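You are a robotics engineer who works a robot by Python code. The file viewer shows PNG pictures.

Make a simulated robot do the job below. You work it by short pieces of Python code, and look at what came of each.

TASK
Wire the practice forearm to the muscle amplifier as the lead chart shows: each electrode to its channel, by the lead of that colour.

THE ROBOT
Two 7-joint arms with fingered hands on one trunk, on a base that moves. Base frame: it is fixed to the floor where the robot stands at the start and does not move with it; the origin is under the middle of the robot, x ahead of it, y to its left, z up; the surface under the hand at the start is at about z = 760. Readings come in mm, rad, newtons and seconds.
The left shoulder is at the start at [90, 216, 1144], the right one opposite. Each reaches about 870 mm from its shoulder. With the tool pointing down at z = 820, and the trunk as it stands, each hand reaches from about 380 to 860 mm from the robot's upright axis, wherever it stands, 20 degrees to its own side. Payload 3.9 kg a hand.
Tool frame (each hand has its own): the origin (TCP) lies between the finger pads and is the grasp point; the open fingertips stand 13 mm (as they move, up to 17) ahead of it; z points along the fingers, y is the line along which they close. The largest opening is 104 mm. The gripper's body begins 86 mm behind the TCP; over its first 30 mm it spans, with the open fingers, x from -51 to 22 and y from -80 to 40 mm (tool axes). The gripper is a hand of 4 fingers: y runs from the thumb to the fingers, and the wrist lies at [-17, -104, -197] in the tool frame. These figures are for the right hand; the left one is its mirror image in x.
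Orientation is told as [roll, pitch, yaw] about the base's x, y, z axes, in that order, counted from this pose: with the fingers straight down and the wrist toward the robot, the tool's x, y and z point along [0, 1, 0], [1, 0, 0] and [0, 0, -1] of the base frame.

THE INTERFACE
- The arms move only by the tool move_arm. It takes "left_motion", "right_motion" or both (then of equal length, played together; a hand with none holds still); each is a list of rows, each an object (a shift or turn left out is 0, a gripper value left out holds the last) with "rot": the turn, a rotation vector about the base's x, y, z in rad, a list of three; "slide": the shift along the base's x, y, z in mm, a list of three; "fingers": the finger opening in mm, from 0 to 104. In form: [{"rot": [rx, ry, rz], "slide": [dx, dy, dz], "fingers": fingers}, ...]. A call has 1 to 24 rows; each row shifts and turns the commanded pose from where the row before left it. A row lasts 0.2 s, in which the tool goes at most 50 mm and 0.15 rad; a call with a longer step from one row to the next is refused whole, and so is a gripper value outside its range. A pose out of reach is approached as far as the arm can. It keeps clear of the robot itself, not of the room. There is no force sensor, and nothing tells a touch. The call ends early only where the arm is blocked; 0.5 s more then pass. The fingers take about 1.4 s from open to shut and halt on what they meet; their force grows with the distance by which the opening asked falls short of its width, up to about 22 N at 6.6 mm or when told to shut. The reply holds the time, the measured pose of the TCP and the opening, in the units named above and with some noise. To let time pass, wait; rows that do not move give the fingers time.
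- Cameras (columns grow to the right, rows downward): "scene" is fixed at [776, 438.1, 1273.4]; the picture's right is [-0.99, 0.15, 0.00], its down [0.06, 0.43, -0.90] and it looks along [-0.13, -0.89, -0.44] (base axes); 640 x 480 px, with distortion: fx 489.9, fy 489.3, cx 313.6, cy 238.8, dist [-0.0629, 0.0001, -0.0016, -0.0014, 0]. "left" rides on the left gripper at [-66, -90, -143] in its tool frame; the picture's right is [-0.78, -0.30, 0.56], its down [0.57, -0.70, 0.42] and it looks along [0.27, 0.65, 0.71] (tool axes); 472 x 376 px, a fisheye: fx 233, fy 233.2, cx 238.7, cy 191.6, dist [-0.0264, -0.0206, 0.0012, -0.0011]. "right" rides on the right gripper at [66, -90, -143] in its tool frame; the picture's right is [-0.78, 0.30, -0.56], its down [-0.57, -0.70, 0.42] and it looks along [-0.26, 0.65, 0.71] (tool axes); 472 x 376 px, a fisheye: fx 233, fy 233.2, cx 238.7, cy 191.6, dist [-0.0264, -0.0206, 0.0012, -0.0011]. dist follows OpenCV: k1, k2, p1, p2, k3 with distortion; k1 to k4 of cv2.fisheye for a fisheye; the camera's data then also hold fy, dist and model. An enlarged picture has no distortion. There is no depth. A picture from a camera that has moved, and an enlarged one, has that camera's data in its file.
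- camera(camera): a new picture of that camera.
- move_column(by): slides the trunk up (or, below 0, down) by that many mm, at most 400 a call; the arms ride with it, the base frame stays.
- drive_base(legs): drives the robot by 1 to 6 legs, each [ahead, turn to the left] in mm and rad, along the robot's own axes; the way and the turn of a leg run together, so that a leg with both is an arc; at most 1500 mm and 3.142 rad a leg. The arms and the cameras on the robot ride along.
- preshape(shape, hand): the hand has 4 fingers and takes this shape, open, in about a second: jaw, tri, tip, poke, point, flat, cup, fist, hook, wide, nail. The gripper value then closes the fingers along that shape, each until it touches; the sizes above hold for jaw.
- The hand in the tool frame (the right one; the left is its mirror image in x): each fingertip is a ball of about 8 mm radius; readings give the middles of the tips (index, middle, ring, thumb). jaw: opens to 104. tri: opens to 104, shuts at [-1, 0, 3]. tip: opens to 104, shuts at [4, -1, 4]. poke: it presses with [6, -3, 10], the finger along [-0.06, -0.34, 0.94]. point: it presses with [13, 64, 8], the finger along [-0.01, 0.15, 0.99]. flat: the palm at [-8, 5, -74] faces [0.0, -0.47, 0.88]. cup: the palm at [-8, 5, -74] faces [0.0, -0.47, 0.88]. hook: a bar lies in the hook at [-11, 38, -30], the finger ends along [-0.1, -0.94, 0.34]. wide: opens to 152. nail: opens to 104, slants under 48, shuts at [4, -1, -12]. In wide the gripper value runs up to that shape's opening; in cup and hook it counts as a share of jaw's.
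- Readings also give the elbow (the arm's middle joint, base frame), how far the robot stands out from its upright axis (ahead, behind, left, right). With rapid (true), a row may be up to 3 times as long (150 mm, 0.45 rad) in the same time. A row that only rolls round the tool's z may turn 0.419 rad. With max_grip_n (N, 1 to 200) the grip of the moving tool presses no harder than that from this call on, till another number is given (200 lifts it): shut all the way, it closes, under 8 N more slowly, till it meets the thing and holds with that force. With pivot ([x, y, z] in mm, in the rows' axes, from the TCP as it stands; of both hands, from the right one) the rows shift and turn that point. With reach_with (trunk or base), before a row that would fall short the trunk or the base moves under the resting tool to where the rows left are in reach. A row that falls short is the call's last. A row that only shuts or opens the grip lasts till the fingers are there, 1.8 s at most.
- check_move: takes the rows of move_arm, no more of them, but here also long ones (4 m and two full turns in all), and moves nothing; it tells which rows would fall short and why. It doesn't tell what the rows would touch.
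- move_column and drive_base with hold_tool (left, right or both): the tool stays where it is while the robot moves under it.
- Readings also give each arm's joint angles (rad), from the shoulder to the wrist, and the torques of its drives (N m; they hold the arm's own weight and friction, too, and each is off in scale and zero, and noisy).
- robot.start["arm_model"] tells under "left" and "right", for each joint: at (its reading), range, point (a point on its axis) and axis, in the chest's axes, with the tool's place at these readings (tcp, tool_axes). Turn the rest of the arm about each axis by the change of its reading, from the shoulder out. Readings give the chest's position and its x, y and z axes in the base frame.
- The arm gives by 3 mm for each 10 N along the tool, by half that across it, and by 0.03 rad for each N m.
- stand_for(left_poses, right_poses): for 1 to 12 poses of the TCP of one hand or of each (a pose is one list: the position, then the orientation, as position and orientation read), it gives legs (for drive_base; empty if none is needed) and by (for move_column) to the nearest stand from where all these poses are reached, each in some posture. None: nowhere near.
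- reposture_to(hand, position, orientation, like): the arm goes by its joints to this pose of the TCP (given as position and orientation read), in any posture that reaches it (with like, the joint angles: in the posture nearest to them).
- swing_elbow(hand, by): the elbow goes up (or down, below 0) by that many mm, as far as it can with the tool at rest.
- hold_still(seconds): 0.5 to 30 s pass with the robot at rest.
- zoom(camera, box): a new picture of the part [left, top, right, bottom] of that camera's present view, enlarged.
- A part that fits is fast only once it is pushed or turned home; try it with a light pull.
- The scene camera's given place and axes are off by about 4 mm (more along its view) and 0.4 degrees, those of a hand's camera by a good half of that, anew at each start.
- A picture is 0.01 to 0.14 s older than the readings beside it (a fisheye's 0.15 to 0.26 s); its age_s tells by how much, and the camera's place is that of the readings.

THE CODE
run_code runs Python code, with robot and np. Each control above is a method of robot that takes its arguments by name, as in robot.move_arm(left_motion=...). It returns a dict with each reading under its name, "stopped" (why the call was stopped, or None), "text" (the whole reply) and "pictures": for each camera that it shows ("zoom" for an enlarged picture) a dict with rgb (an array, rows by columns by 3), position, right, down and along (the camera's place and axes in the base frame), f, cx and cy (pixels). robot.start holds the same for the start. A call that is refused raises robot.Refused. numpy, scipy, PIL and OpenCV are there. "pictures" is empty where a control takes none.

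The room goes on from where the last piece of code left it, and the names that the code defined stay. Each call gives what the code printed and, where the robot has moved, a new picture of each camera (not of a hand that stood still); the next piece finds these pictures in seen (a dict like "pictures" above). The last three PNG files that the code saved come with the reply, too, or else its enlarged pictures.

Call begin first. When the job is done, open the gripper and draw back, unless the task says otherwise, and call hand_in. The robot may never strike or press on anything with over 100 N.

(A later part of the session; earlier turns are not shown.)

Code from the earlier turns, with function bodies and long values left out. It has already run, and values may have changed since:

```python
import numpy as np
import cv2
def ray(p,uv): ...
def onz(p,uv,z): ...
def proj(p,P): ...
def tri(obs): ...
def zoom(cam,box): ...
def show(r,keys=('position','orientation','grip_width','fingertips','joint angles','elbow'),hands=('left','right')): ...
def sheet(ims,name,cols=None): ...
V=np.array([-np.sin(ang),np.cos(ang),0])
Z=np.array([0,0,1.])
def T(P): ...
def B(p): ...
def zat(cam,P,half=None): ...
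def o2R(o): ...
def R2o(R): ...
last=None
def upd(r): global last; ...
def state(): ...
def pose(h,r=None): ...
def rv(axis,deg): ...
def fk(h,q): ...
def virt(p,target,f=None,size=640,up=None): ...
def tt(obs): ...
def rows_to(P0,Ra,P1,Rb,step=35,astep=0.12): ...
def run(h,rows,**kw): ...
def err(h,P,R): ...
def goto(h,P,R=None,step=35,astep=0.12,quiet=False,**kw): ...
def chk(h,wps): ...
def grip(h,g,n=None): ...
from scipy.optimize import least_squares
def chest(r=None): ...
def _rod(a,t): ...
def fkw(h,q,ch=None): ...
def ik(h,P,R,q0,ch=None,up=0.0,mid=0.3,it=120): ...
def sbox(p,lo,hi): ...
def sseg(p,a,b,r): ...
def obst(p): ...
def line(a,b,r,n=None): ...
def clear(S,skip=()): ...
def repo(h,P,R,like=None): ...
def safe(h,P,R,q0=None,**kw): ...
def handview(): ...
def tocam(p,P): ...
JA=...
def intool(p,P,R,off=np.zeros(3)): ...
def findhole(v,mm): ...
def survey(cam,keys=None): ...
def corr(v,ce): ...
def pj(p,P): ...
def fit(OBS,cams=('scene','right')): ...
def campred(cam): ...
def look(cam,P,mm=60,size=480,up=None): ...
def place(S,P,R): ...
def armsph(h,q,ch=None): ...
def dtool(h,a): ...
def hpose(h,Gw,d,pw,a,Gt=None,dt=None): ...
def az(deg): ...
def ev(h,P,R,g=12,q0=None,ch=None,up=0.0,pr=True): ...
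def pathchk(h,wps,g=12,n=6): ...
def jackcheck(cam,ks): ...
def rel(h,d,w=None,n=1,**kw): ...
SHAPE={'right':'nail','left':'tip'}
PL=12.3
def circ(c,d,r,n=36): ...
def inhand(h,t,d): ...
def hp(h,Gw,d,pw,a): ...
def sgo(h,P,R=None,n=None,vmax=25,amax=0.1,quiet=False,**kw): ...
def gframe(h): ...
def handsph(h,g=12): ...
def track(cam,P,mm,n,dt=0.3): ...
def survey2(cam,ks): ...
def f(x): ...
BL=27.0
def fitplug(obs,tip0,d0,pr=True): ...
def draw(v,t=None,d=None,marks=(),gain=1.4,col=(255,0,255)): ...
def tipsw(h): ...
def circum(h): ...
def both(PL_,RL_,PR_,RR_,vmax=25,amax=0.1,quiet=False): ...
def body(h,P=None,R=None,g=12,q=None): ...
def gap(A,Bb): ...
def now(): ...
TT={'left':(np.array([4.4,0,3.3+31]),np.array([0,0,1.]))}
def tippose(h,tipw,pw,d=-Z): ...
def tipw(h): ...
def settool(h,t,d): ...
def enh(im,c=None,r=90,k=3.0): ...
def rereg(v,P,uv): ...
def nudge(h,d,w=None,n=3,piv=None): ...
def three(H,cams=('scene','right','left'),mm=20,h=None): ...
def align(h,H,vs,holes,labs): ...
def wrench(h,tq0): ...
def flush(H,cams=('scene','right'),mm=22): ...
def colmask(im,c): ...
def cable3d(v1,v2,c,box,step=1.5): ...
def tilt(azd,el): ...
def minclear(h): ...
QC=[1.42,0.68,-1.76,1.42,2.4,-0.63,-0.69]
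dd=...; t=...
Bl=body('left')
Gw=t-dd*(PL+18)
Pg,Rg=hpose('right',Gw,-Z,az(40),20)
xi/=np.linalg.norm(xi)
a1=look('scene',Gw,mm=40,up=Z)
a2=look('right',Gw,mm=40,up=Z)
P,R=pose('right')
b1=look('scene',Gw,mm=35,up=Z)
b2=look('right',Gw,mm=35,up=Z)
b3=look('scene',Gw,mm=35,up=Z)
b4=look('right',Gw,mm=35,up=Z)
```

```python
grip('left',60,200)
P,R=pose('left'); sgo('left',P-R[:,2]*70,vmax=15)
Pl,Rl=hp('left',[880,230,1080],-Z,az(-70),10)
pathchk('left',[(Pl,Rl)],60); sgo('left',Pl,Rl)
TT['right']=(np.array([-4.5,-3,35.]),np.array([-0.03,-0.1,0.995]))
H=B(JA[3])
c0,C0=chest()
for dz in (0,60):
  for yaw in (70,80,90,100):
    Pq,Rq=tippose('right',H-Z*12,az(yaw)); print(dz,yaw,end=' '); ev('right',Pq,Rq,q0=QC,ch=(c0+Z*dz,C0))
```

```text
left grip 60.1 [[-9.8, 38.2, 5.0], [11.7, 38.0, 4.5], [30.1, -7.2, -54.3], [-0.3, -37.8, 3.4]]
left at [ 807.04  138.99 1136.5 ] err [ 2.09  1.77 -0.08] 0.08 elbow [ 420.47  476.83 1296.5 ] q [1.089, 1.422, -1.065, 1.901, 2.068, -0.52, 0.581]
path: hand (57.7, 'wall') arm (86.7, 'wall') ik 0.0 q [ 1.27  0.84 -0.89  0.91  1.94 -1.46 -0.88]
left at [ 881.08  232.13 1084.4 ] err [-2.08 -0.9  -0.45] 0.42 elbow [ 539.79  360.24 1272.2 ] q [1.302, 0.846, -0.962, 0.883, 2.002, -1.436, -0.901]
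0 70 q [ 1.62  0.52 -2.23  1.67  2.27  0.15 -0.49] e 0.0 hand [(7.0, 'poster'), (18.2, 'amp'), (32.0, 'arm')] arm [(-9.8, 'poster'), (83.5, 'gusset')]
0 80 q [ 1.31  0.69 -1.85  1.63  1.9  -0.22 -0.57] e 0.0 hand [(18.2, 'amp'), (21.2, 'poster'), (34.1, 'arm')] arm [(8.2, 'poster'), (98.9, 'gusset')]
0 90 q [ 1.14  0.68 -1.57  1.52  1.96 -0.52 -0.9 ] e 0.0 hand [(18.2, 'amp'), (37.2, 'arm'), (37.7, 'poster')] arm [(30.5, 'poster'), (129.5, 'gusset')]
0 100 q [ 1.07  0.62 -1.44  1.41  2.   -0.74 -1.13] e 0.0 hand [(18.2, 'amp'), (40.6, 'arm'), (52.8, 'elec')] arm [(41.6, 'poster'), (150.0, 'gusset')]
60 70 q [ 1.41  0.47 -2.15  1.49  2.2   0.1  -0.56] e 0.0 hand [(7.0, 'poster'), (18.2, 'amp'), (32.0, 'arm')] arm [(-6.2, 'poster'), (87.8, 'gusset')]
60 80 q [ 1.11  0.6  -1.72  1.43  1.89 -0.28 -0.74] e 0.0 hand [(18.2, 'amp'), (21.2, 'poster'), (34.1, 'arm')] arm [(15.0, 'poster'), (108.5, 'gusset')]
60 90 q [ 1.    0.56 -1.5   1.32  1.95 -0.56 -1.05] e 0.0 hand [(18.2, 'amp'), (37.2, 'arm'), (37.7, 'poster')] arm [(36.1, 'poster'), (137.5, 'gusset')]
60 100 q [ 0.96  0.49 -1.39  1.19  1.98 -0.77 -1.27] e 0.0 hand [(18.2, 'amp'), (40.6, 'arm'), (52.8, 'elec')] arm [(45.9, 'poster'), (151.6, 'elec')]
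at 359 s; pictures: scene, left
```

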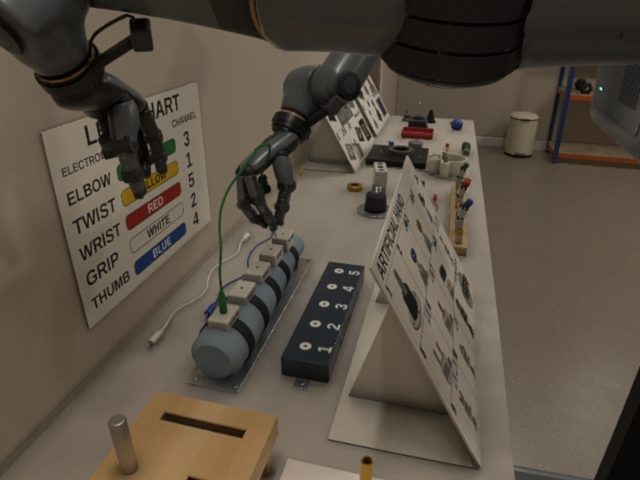

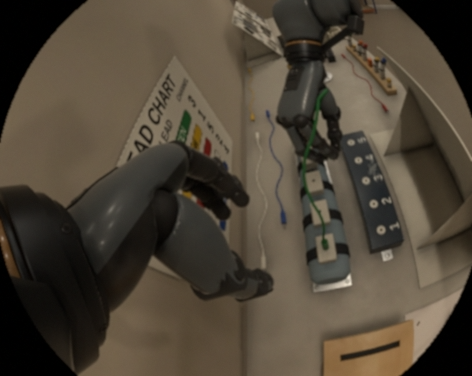

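```python
P1,R1=tippose('right',B([770,30,930]),az(98)); P2,R2=tippose('right',H+Z*45,az(98))
pathchk('right',[(P1,R1),(P2,R2)]); chk('right',[(P1,R1),(P2,R2)])
sgo('right',P1,R1,vmax=15); print(minclear('right')); sgo('right',P2,R2,vmax=15); print(minclear('right'))
Pl,Rl=hp('left',[915,110,930],-Z,az(-80),0)
pathchk('left',[(Pl,Rl)],60); print(gap(body('left',Pl,Rl,60),body('right')))
```

```text
path: hand (32.2, 'poster') arm (66.7, 'poster') ik 0.0 q [ 1.07  0.73 -1.33  1.59  1.87 -0.79 -0.93]
every row is in reach
right fingertips at the last pose, as now bent (base frame): [[650.0, -260.0, 874.0], [669.0, -258.0, 873.0], [684.0, -283.0, 939.0], [652.0, -273.0, 874.0]]
right at [767.83  28.29 965.2 ] err [-1.17  0.7   0.06] 0.53 elbow [ 559.15 -316.36 1257.7 ] q [1.37, 0.716, -1.422, 1.428, 2.19, -0.883, -1.019]
(104.7, 'elec')
right at [704.64  23.41 876.8 ] err [ 1.69 -0.45 -0.71] 0.28 elbow [ 547.92 -335.51 1223.7 ] q [1.246, 0.747, -1.534, 1.595, 2.091, -0.675, -1.002]
(31.3, 'poster')
path: hand (38.5, 'wall') arm (56.0, 'wall') ik 0.7 q [ 1.26  0.3  -0.73  0.39  1.59 -1.26 -1.28]
146.01356964181244
at 365 s; pictures: scene, right
```

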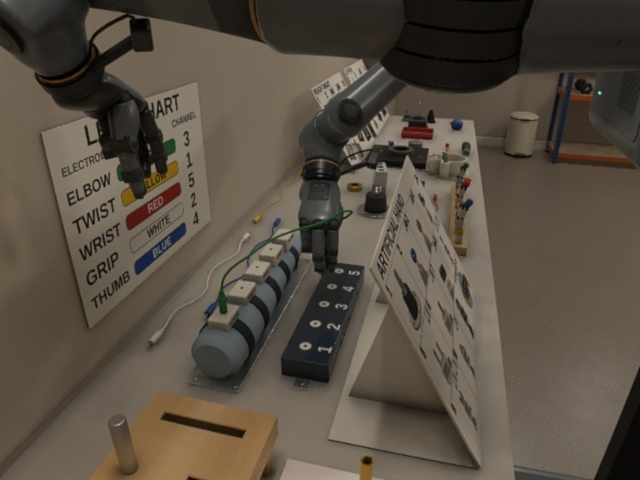

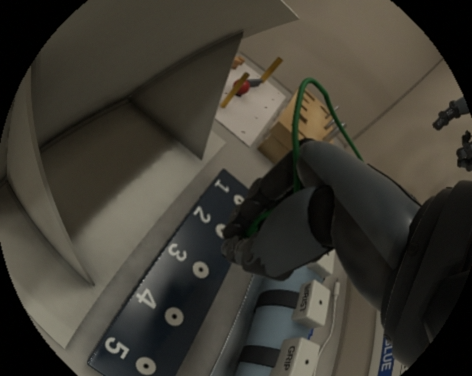

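```python
Pl,Rl=hp('left',[905,130,965],-Z,az(-68),0)
pathchk('left',[(Pl,Rl)],60); sgo('left',Pl,Rl); state(); now()
t,dd=tipw('right')
vs=[look(c,t+Z*8,mm=30,up=Z) for c in ('scene','right','left')]
sheet([draw(v,t,dd) for v in vs],'a.png',3)
```

```text
path: hand (46.9, 'wall') arm (87.7, 'wall') ik 0.0 q [ 1.17  0.7  -1.04  1.05  1.77 -1.04 -0.79]
left at [901.07 130.68 967.7 ] err [2.26 0.26 1.1 ] 0.37 elbow [ 541.95  337.47 1216.7 ] q [1.173, 0.707, -1.066, 1.066, 1.777, -1.018, -0.782]
left hand [(49.0, 'wall'), (120.1, 'elec')] arm [(108.0, 'wall'), (136.3, 'poster')]
right hand [(31.9, 'poster'), (71.1, 'elec')] arm [(81.4, 'poster'), (183.8, 'gusset')]
between 148
at 368 s; pictures: scene, left, a.png
```

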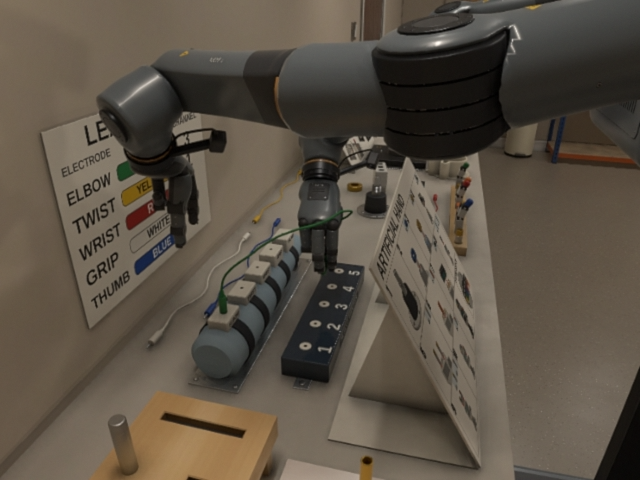

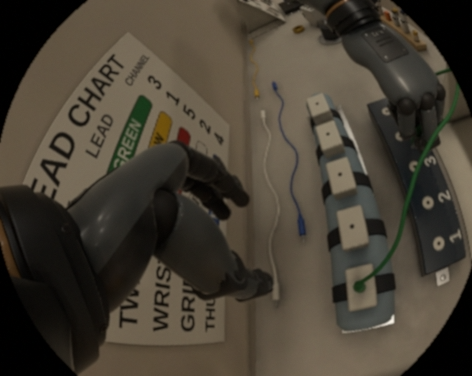

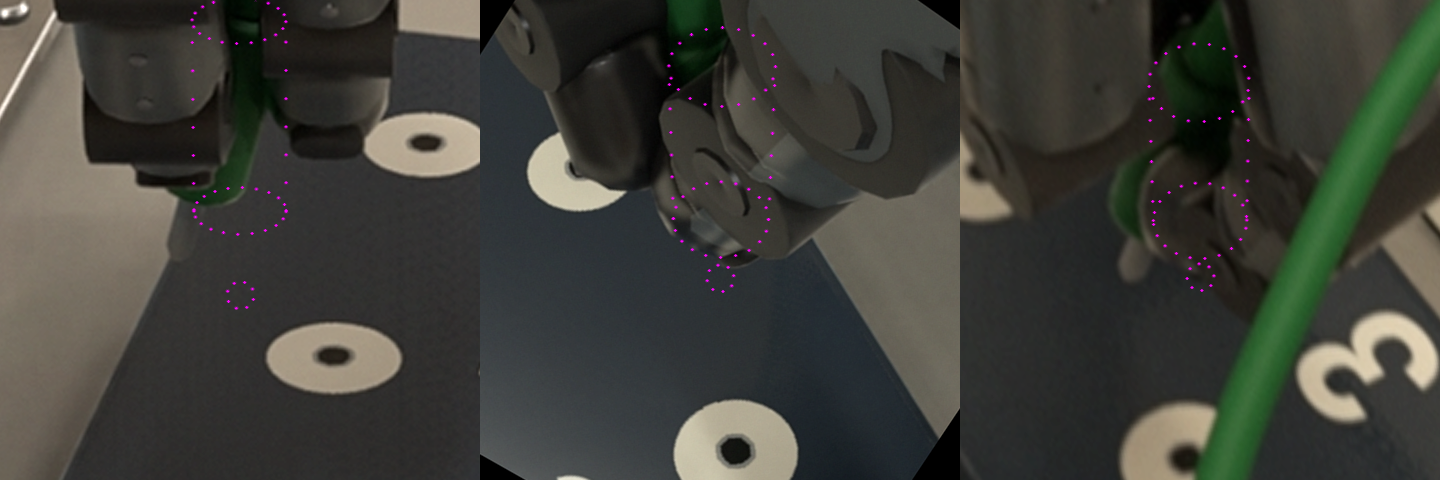

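```python
def pinchw(h):
    P,R=pose(h); c,rad,_=circum(h); f=np.array(last[h+'_fingertips'])[[0,1,3]]; return P+R@np.r_[c,f[:,2].mean()]
def fitplug(obs,tip0,d0,pr=True,via=None):
    d0=np.array(d0,float)/np.linalg.norm(d0); e1=np.cross(d0,[0.3,0.5,0.81]); e1/=np.linalg.norm(e1); e2=np.cross(d0,e1)
    def un(x):
        d=d0+x[3]*e1+x[4]*e2; return x[:3],d/np.linalg.norm(d)
    def f(x):
        t,d=un(x); res=[]
        for v,lab in obs:
            s=np.linalg.norm(t-v['position'])/v['f']
            for n,L,w in (('tip',0,1),('face',PL,0.7),('rear',PL+BL,0.6),('relief',PL+BL+10,0.6)):
                if n in lab: res+=list((pj(v,t-d*L)-lab[n])*s*w)
            for uv in lab.get('axis',[]):
                a=pj(v,t);b=pj(v,t-d*30);n=np.array([a[1]-b[1],b[0]-a[0]]);n/=np.linalg.norm(n); res.append((np.array(uv)-a)@n*s*0.7)
        if via is not None:
            e=via-t; e=e-d*(e@d); res+=[0.25*(e@e1),0.25*(e@e2)]
        return np.array(res+[x[3]*0.3,x[4]*0.3])
    s=least_squares(f,np.r_[tip0,0,0]); t,d=un(s.x)
    if pr: print('fit res',np.round(s.fun[:-2],1),'tip',T(t),'dir',T(d),'' if via is None else 'pinch from face %.1f'%((t-via)@d-PL))
    return t,d
def align(h,H,vs,holes,labs):
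    t,dd=tipw(h)
    t,dd=fitplug([(rereg(v,H,ho) if ho else v,l) for v,ho,l in zip(vs,holes,labs) if l],t,dd,via=pinchw(h))
    print('tip-hole',T(t-H),'tilt',T(dd)[:2]*57.3); settool(h,t,dd); return t,dd
print(last['right_fingertips'])
t,dd=align('right',H,vs,[None,None,None],[dict(tip=(179,250),face=(208,180),axis=[(238,90)]),None,dict(tip=(172,268),face=(197,195))])
ims=[draw(v,t,dd) for v in vs]
for yaw in (70,80,90):
    Pq,Rq=tippose('right',H-Z*12,az(yaw)); print(yaw,end=' '); ev('right',Pq,Rq)
sheet(ims,'a.png',3)
```

```text
[[6.9, 1.7, 2.6], [-10.9, 9.9, 3.6], [-29.5, -3.9, -64.3], [1.8, -9.8, 1.5]]
fit res [ 0.4 -0.2  0.1 -0.6 -0.  -0.1  0.2 -0.   0.9  0.4 -0.4] tip [716.51  21.33 845.26] dir [ 0.29 -0.05 -0.96] pinch from face 17.3
tip-hole [ 6.84 -2.63 49.43] tilt [16.79 -2.6 ]
in hand: tip [-12.09  -6.78  30.51] dir [-0.32 -0.18  0.93]
70 q [ 0.93  0.68 -1.33  1.44  2.   -0.6  -0.71] e 0.0 hand [(14.8, 'amp'), (17.3, 'arm'), (25.9, 'elec')] arm [(21.6, 'poster'), (135.5, 'gusset')]
80 q [ 0.92  0.59 -1.24  1.29  2.04 -0.83 -0.91] e 0.0 hand [(14.8, 'amp'), (19.2, 'arm'), (26.2, 'elec')] arm [(33.9, 'poster'), (125.4, 'elec')]
90 q [ 0.95  0.48 -1.19  1.12  2.06 -1.03 -1.08] e 0.0 hand [(14.8, 'amp'), (22.3, 'arm'), (28.2, 'elec')] arm [(39.1, 'poster'), (118.7, 'elec')]
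at 368 s; pictures: a.png
```

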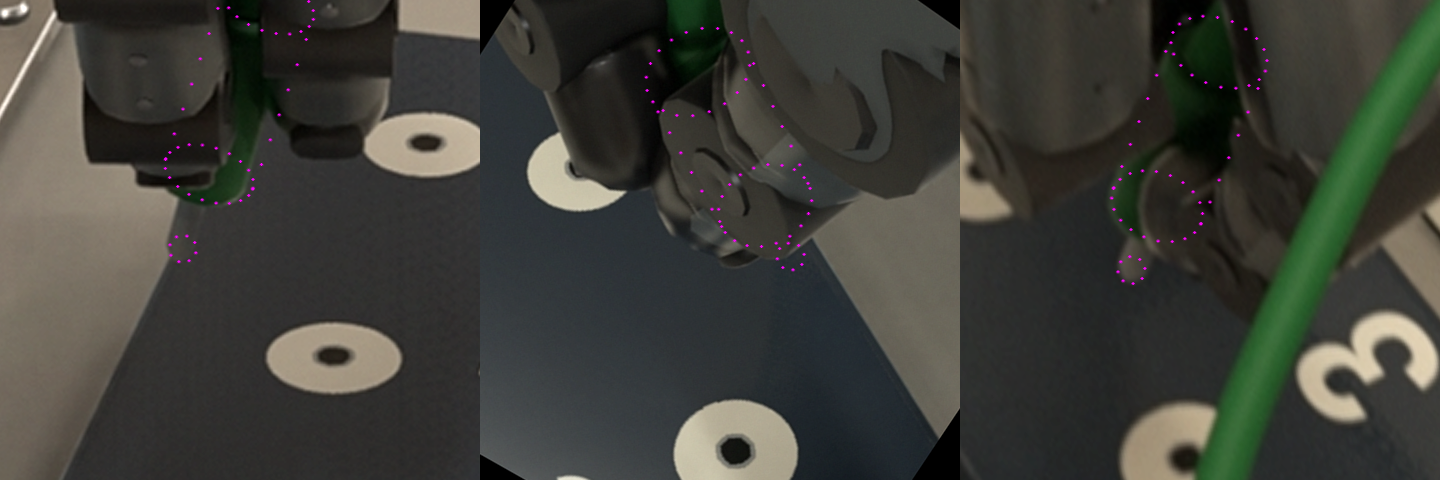

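```python
Pq,Rq=tippose('right',H+Z*25,az(84)); pathchk('right',[(Pq,Rq)]); sgo('right',Pq,Rq,vmax=10,amax=0.06)
Pq,Rq=tippose('right',H+Z*8,az(84)); sgo('right',Pq,Rq,vmax=6); state(); now()
vs=three(H,h='right',mm=22)
```

```text
path: hand (35.4, 'poster') arm (62.6, 'poster') ik 0.0 q [ 1.02  0.64 -1.29  1.35  2.14 -0.87 -0.93]
right at [708.09  25.25 853.4 ] err [ 0.03 -0.42  0.9 ] 0.24 elbow [ 542.59 -317.97 1184.7 ] q [1.122, 0.646, -1.424, 1.323, 2.299, -0.812, -0.995]
right at [706.86  25.81 837.7 ] err [ 1.26 -0.97 -0.4 ] 0.21 elbow [ 541.76 -314.84 1172.2 ] q [1.091, 0.613, -1.414, 1.274, 2.288, -0.82, -1.025]
left hand [(49.0, 'wall'), (120.1, 'elec')] arm [(109.8, 'wall'), (135.8, 'poster')]
right hand [(32.4, 'arm'), (34.9, 'elec')] arm [(63.9, 'poster'), (143.8, 'elec')]
between 141
at 373 s; pictures: scene, right, a.png
```

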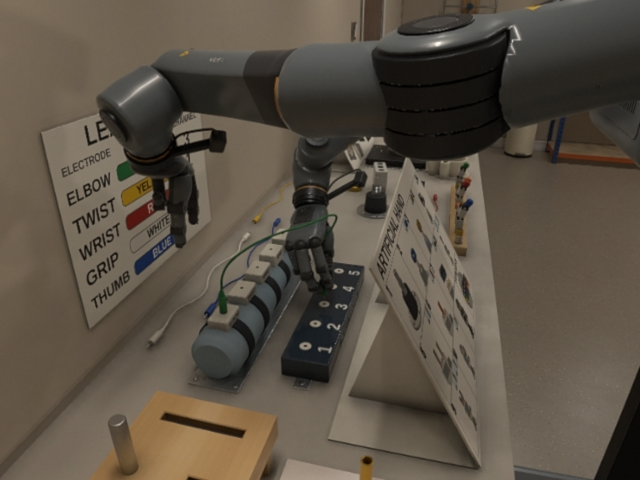

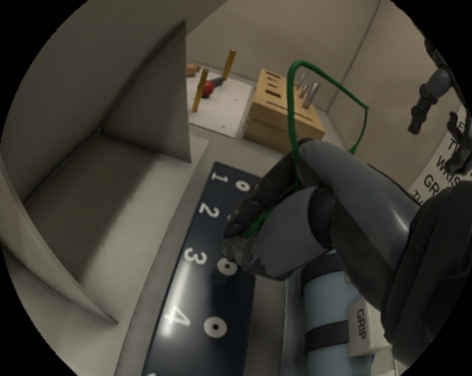

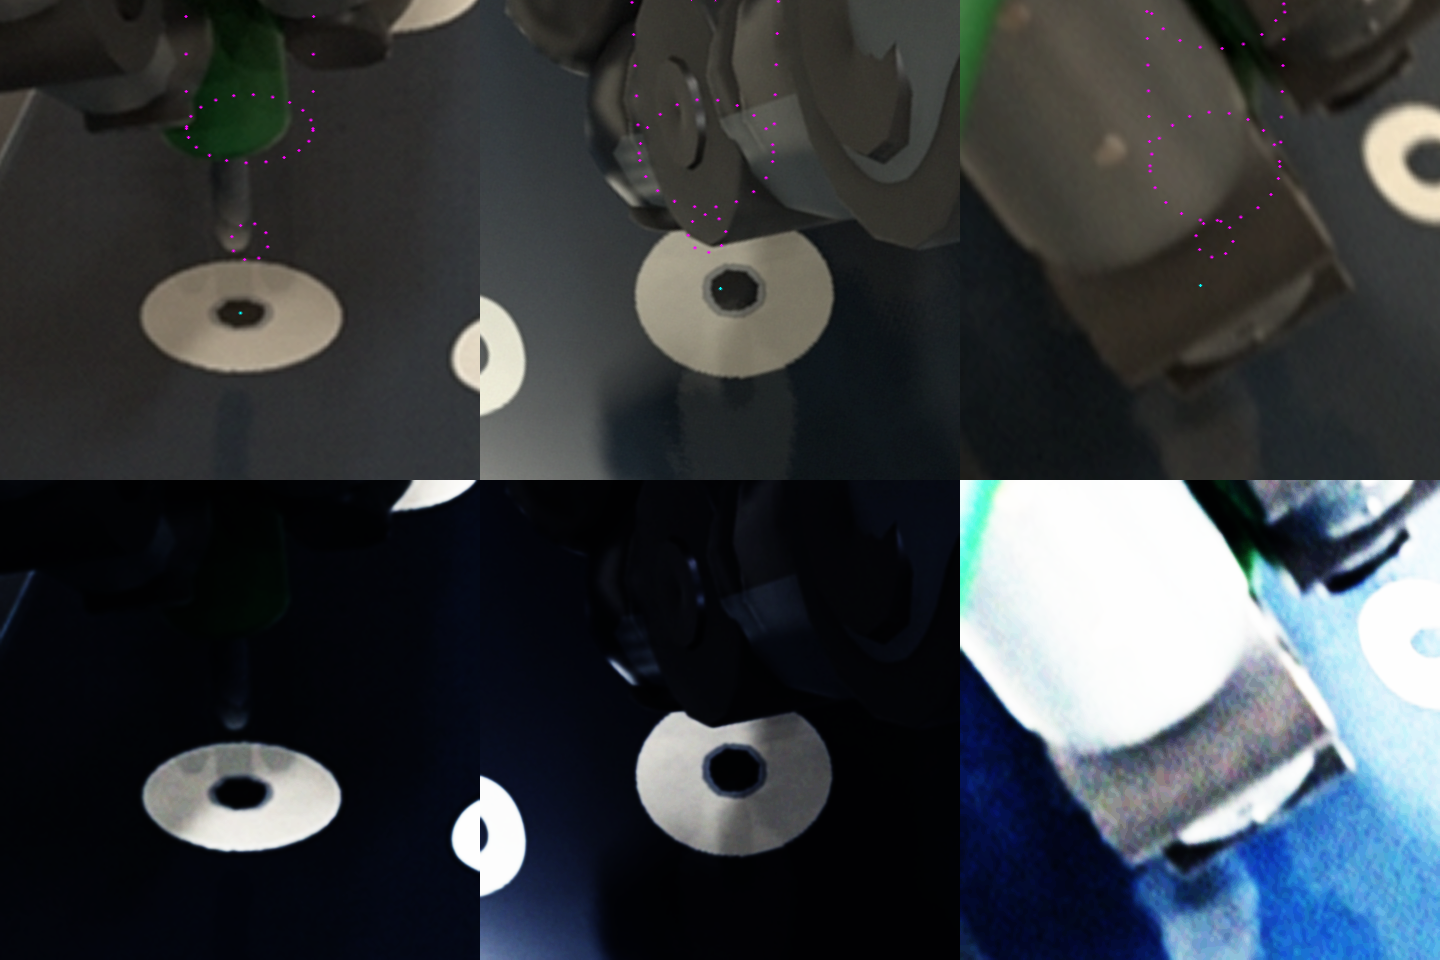

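```python
def mirror(v,z):
    q=dict(v); M=np.diag([1,1,-1.]); q['position']=M@v['position']+[0,0,2*z]
    for k in ('right','down','along'): q[k]=M@v[k]
    return q
def align(h,H,vs,holes,labs,refl=None):
    t,dd=tipw(h); obs=[]
    for i,(v,ho,l) in enumerate(zip(vs,holes,labs)):
        v=rereg(v,H,ho) if ho else v
        if l: obs.append((v,l))
        if refl and refl[i]: obs.append((mirror(v,H[2]),refl[i]))
    t,dd=fitplug(obs,t,dd,via=pinchw(h))
    print('tip-hole',T(t-H),'tilt',T(dd)[:2]*57.3); settool(h,t,dd); return t,dd
t,dd=align('right',H,vs,[(241,313),None,None],[dict(tip=(234,233),face=(227,124),axis=[(222,40)]),None,None],[dict(tip=(234,405)),None,None])
nudge('right',H+Z*4.5-t,np.cross(dd,-Z),piv=t)
def enh(im,c=None,r=90,k=3.0):
    g=cv2.GaussianBlur(im,(0,0),1.2); lab=cv2.cvtColor(g,cv2.COLOR_RGB2LAB); lab[...,0]=cv2.createCLAHE(6.0,(5,5)).apply(lab[...,0]); return cv2.cvtColor(lab,cv2.COLOR_LAB2RGB)
vs=three(H,cams=('scene','right'),h='right',mm=20)
```

```text
fit res [-0.   0.1  0.  -0.1 -0.  -0.  -0.  -0.1  0.1] tip [710.02  25.2  805.31] dir [-0.04 -0.04 -1.  ] pinch from face 16.3
tip-hole [0.36 1.24 9.48] tilt [-2.25 -2.11]
in hand: tip [-13.1   -5.96  29.28] dir [-0.28 -0.22  0.93]
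moved [-0.23 -1.96 -5.5 ] asked [-0.36 -1.24 -4.98]
at 374 s; pictures: scene, right, a.png
```

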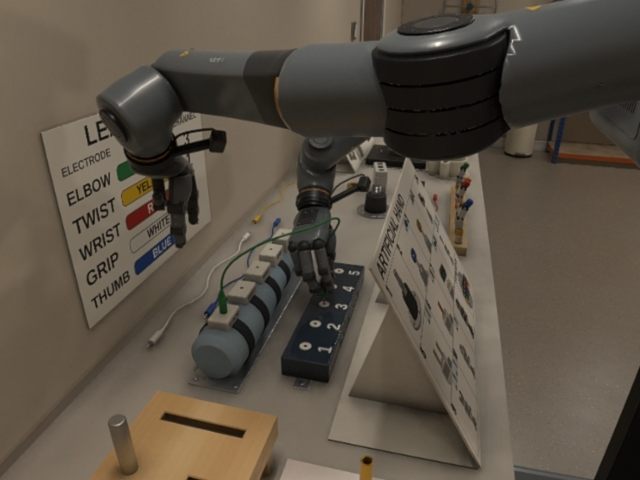

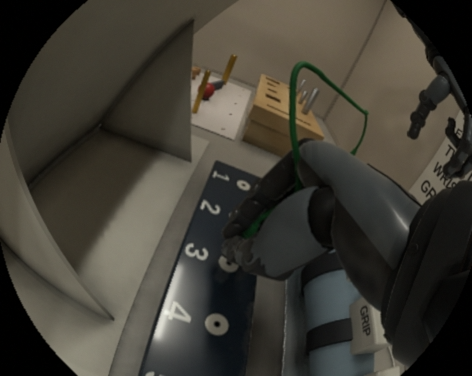

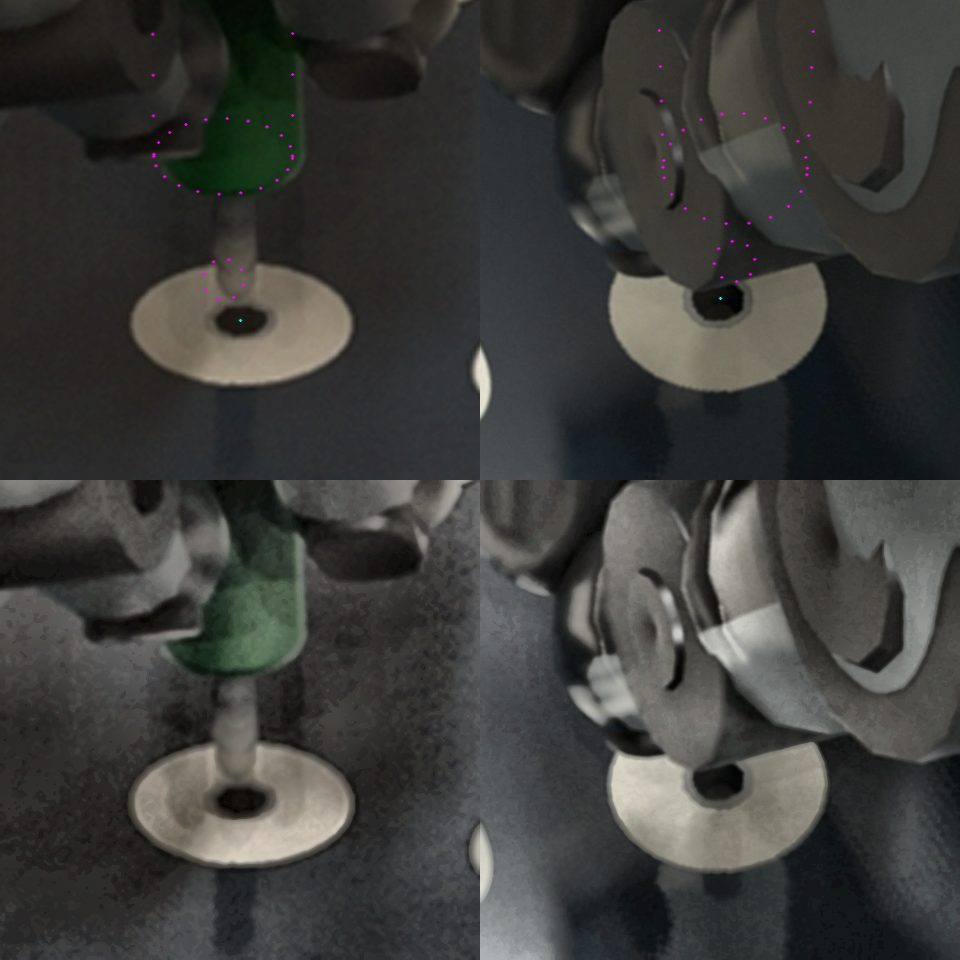

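```python
tq0=np.array(last['right_joint torques'])
nudge('right',B([-0.4,0.5,0]),n=1)
nudge('right',[0,0,-8],n=7); print(wrench('right',tq0),last['right_fingertips'],T(tipw('right')[0]-H))
vs=three(H,cams=('scene','right'),h='right',mm=20)
```

```text
moved [-0.08  0.18  0.  ] asked [-0.4  0.5  0. ]
moved [ 0.03 -0.31 -6.8 ] asked [ 0.  0. -8.]
[1.78 1.49 1.22] [[6.4, 0.9, 1.9], [-10.9, 9.9, 3.6], [-29.5, -3.9, -64.3], [2.3, -8.3, 2.7]] [ 1.28  0.33 -2.68]
at 377 s; pictures: scene, right, a.png
```

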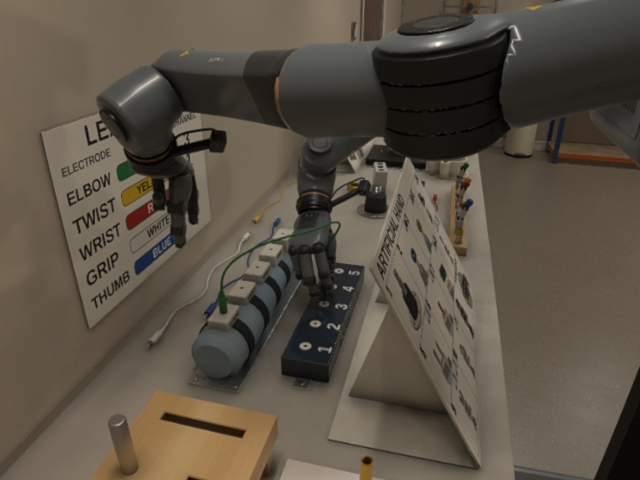

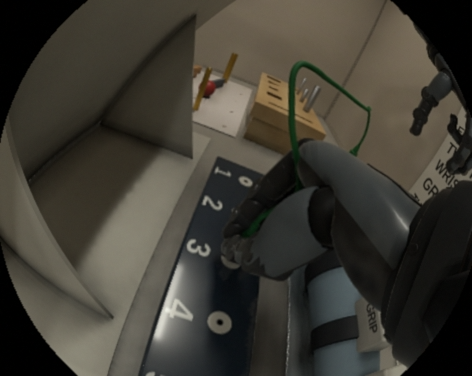

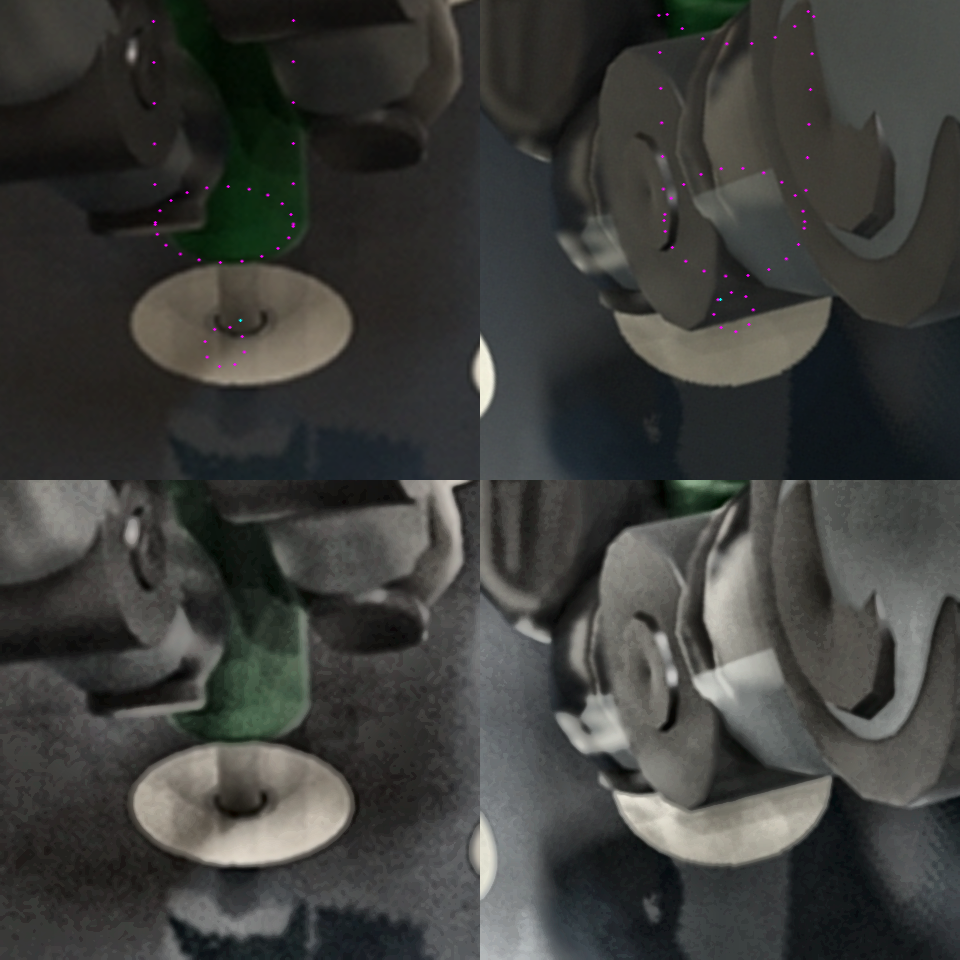

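```python
def push(h,H,tq0,steps):
    for dz in steps:
        rel(h,[0,0,-dz],n=max(2,int(abs(dz)))); state()
        F=wrench(h,tq0); print('asked',dz,'tip',T(tipw(h)[0]-H),'F',F,np.array(last[h+'_fingertips'])[[0,1,3]].tolist())
        if F[2]>20: break
push('right',H,tq0,[4,4,3])
ims=flush(H,('scene',))
push('right',H,tq0,[3])
ims+=flush(H,('scene',)); sheet(ims,'a.png')
```

```text
asked 4 tip [ 1.28  0.48 -5.97] F [1.18 1.24 1.54] [[6.4, 0.9, 1.9], [-10.9, 9.9, 3.6], [2.3, -8.3, 2.7]]
asked 4 tip [ 1.47  0.08 -8.47] F [0.96 0.92 6.29] [[6.4, 0.9, 1.9], [-10.6, 9.0, 3.8], [2.3, -8.3, 2.7]]
asked 3 tip [ 2.5  -0.75 -8.77] F [0.5  0.44 8.88] [[7.8, 2.2, 2.3], [-10.6, 9.0, 3.8], [2.3, -8.3, 2.7]]
asked 3 tip [  0.57   0.15 -12.46] F [ 0.62 -0.26  7.29] [[7.8, 2.2, 2.3], [-10.6, 9.0, 3.8], [2.3, -8.3, 2.7]]
at 382 s; pictures: scene, right, a.png
```

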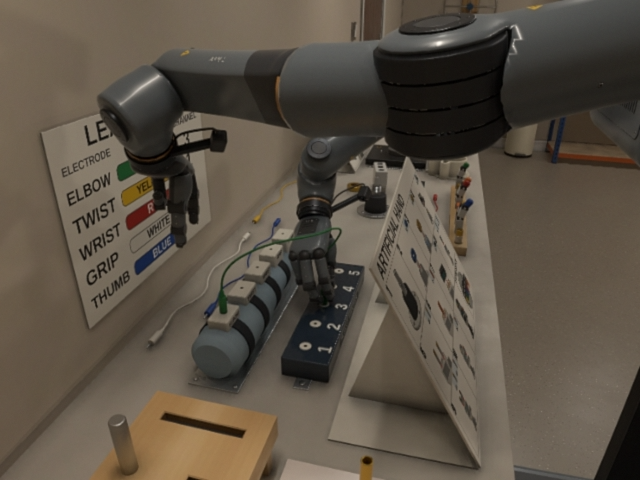

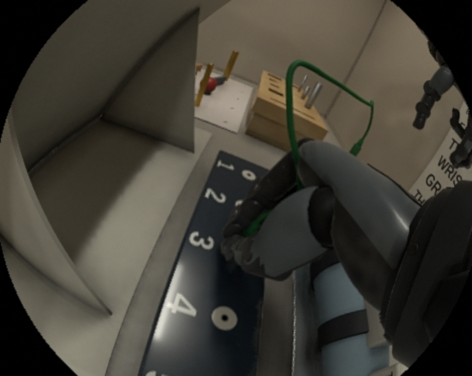

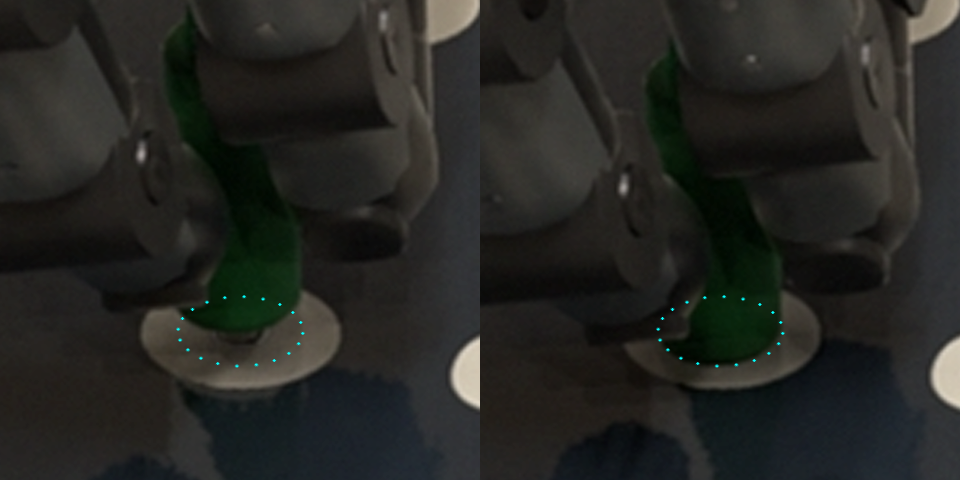

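```python
push('right',H,tq0,[2.5,-6,-3])
ims=flush(H,('scene',))
grip('right',28,200)
P,R=pose('right'); sgo('right',P+Z*40,vmax=10); print(minclear('right'))
ims.append(draw(look('scene',H+Z*70,mm=110,up=Z)))
sgo('right',P+Z*110-V*10,vmax=15); state(); print(minclear('right'))
ims+=flush(H,('scene',)); sheet(ims,'a.png')
```

```text
asked 2.5 tip [  1.43   0.73 -14.45] F [ 0.66 -0.5   9.92] [[7.8, 2.2, 2.3], [-10.6, 9.0, 3.8], [2.3, -8.3, 2.7]]
asked -6 tip [  1.65  -1.44 -12.56] F [0.67 0.11 1.83] [[7.3, 1.0, 2.4], [-10.6, 9.0, 3.8], [2.3, -8.3, 2.7]]
asked -3 tip [  1.51  -1.61 -11.56] F [ 0.16  0.01 -3.74] [[7.3, 1.0, 2.4], [-11.3, 9.6, 3.8], [1.5, -9.8, 1.9]]
right grip 28.0 [[8.8, 21.4, 3.8], [-10.7, 22.2, 3.8], [-29.6, -6.7, -54.3], [0.0, -22.1, 2.5]]
right at [705.77  22.59 857.6 ] err [ 0.31 -0.96  1.  ] 0.0 elbow [ 533.63 -333.83 1182.7 ] q [1.089, 0.684, -1.391, 1.379, 2.285, -0.787, -1.031]
(45.2, 'elec')
right at [707.17  10.97 928.4 ] err [-1.09  0.66  0.2 ] 0.0 elbow [ 537.01 -361.84 1228.5 ] q [1.194, 0.831, -1.391, 1.557, 2.323, -0.796, -0.927]
(62.7, 'poster')
at 393 s; pictures: scene, right, a.png
```

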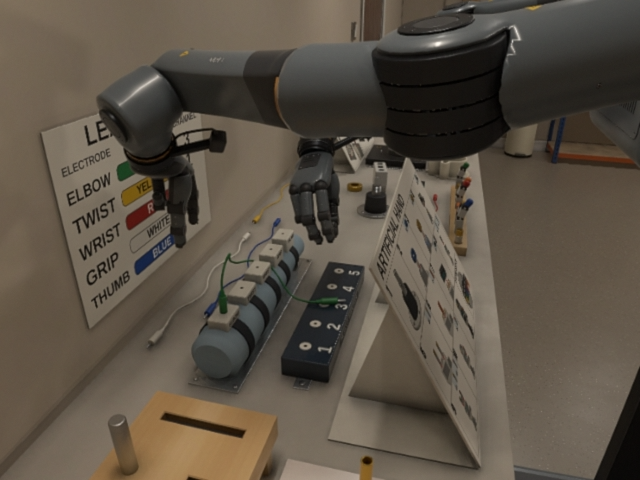

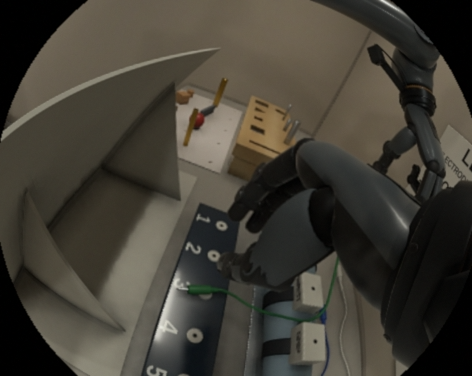

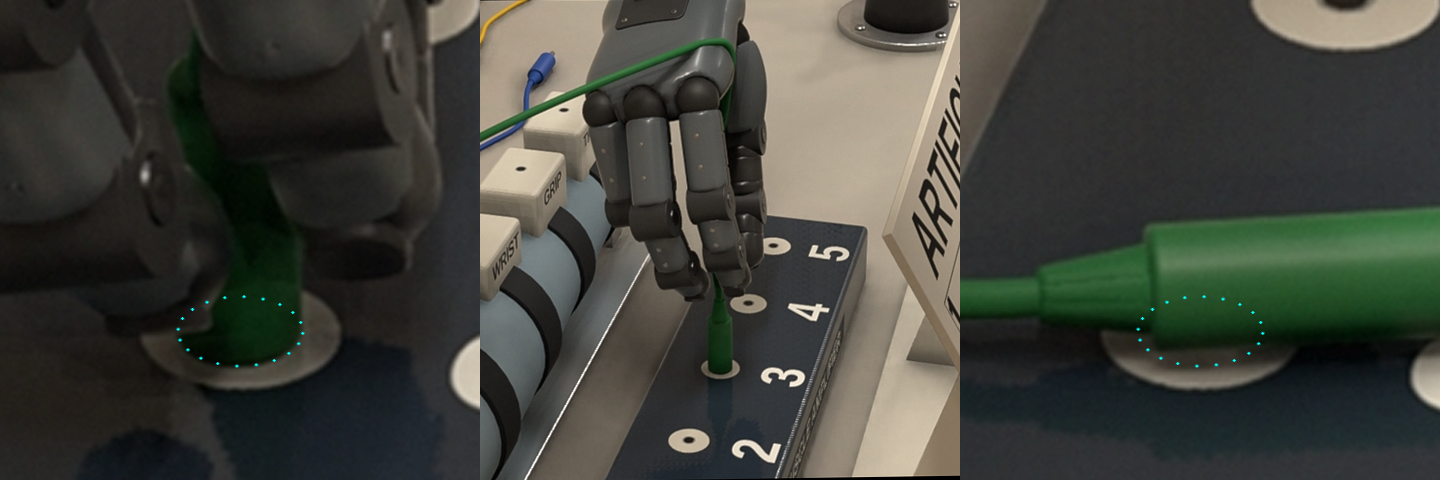

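```python
P,R=pose('right'); sgo('right',P+B([30,-150,60])); state()
C=B([780,50,860])
a1=look('scene',C,mm=130,up=Z,size=640); a2=look('left',C,mm=130,up=Z,size=640); a3=look('right',C,mm=130,up=Z,size=640)
f1=flush(B(JA['ELBOW']),('scene',))[0]
sheet([a1,a2,a3,f1],'a.png',2)
```

```text
right at [ 735.69 -137.64  988.3 ] err [ 1.51 -0.72  0.  ] 0.0 elbow [ 491.77 -421.65 1259.9 ] q [1.159, 1.108, -1.257, 1.496, 2.464, -1.122, -1.103]
at 396 s; pictures: scene, right, a.png
```

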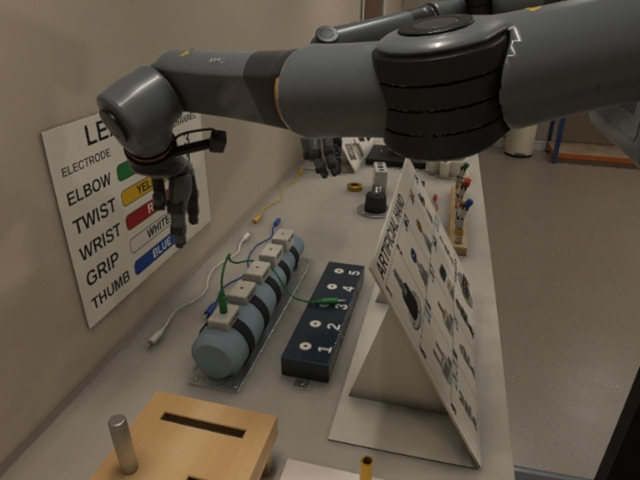

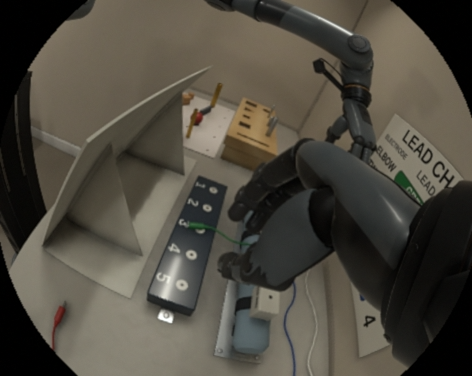

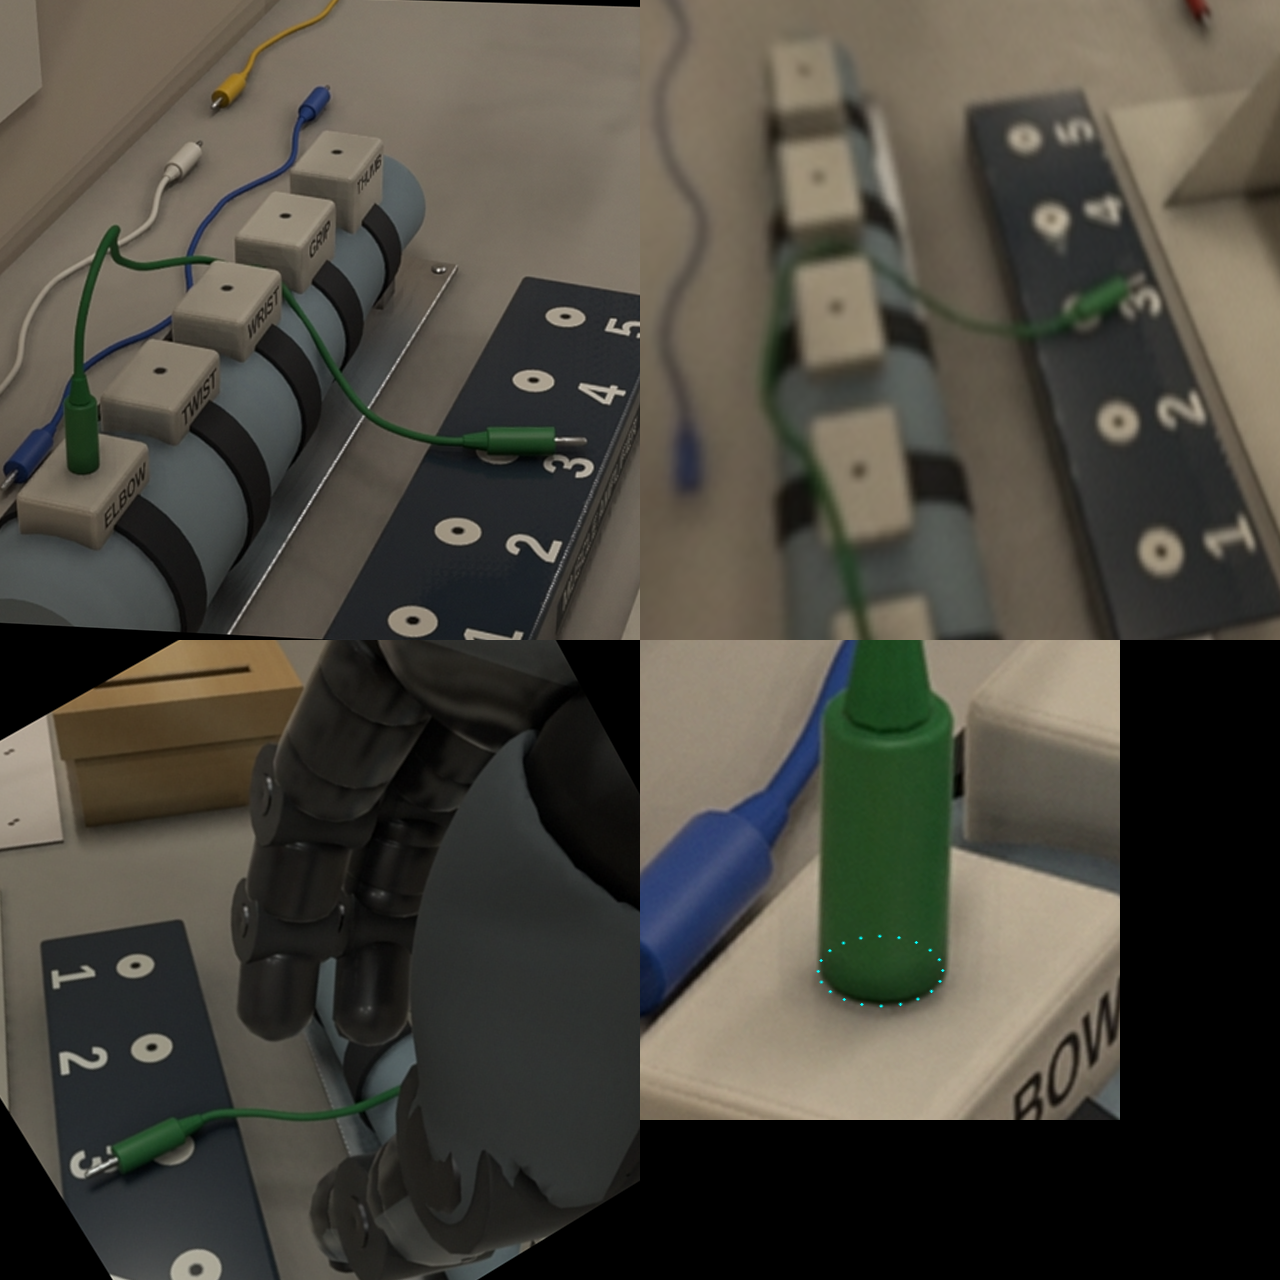

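```python
def trace(g,start,step=12,rad=8):
    pts=[np.array(start,float)]; d=None; g=np.array(g,float); used=np.zeros(len(g),bool)
    for i in range(60):
        D=np.linalg.norm(g-pts[-1],axis=1); used|=D<step*0.7
        for R_ in (step*1.35,step*2.2,step*3.5):
            m=(~used)&(D<R_)
            if d is not None: m&=((g-pts[-1])@d>0.3*D)
            if m.sum()>0: break
        else: break
        if m.sum()==0: break
        p=np.median(g[m],0); d=(p-pts[-1])/np.linalg.norm(p-pts[-1]); pts.append(p)
    pts=np.array(pts); s=np.r_[0,np.cumsum(np.linalg.norm(np.diff(pts,axis=0),axis=1))]
    return pts,s
g=cable3d(a1,a2,'green',[(670,900),(-20,200),(790,990)],2)
pts,s=trace(g,np.array(JA['ELBOW'])+[0,0,37])
for p_,s_ in zip(pts,s): print(round(s_),p_.round())
g2=cable3d(a1,a3,'green',[(670,800),(-20,60),(790,860)],1.5)
for u0 in range(685,800,10):
    m=abs(g2[:,0]-u0)<2
    if m.any(): print(u0,np.median(g2[m],0))
```

```text
0 [826. 176. 895.]
34 [828. 153. 921.]
47 [828. 147. 932.]
63 [832. 132. 931.]
74 [836. 126. 922.]
83 [836. 120. 915.]
695 [695.5  20.5 802. ]
705 [706.   23.5 802. ]
715 [715.   26.5 802. ]
725 [724.  31. 802.]
735 [735.25  32.5  800.5 ]
745 [745.    31.   799.75]
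755 [754.  28. 799.]
765 [766.   23.5 799. ]
775 [775.   19.  803.5]
785 [785.5  13.  811. ]
795 [796.   7. 820.]
at 396 s; pictures: none, as the robot has not moved
```

```python
upd(robot.preshape(shape='nail',hand='right')); SHAPE['right']='nail'; grip('right',23,200); state()
C=B([695,20,802])
a1=look('scene',C,mm=40,up=Z); a2=look('right',C,mm=40,up=Z)
sheet([draw(v) for v in (a1,a2)],'a.png')
for yaw in (100,108):
    ev('right',*hp('right',[700,22,805],az(yaw+90),az(yaw),-90),23)
```

```text
right grip 24.0 [[9.1, 18.1, -12.4], [-10.7, -3.5, -45.2], [-29.5, -7.1, -54.0], [0.8, -21.0, -13.4]]
q [ 1.14  0.66 -1.67  1.56  1.65 -0.41 -0.55] e 0.0 hand [(-5.9, 'amp'), (27.1, 'arm'), (34.9, 'poster')] arm [(-4.5, 'poster'), (86.0, 'gusset')]
q [ 1.06  0.62 -1.52  1.48  1.77 -0.59 -0.83] e 0.0 hand [(-5.9, 'amp'), (30.9, 'arm'), (35.1, 'table')] arm [(8.4, 'poster'), (108.4, 'gusset')]
at 399 s; pictures: scene, right, a.png
```

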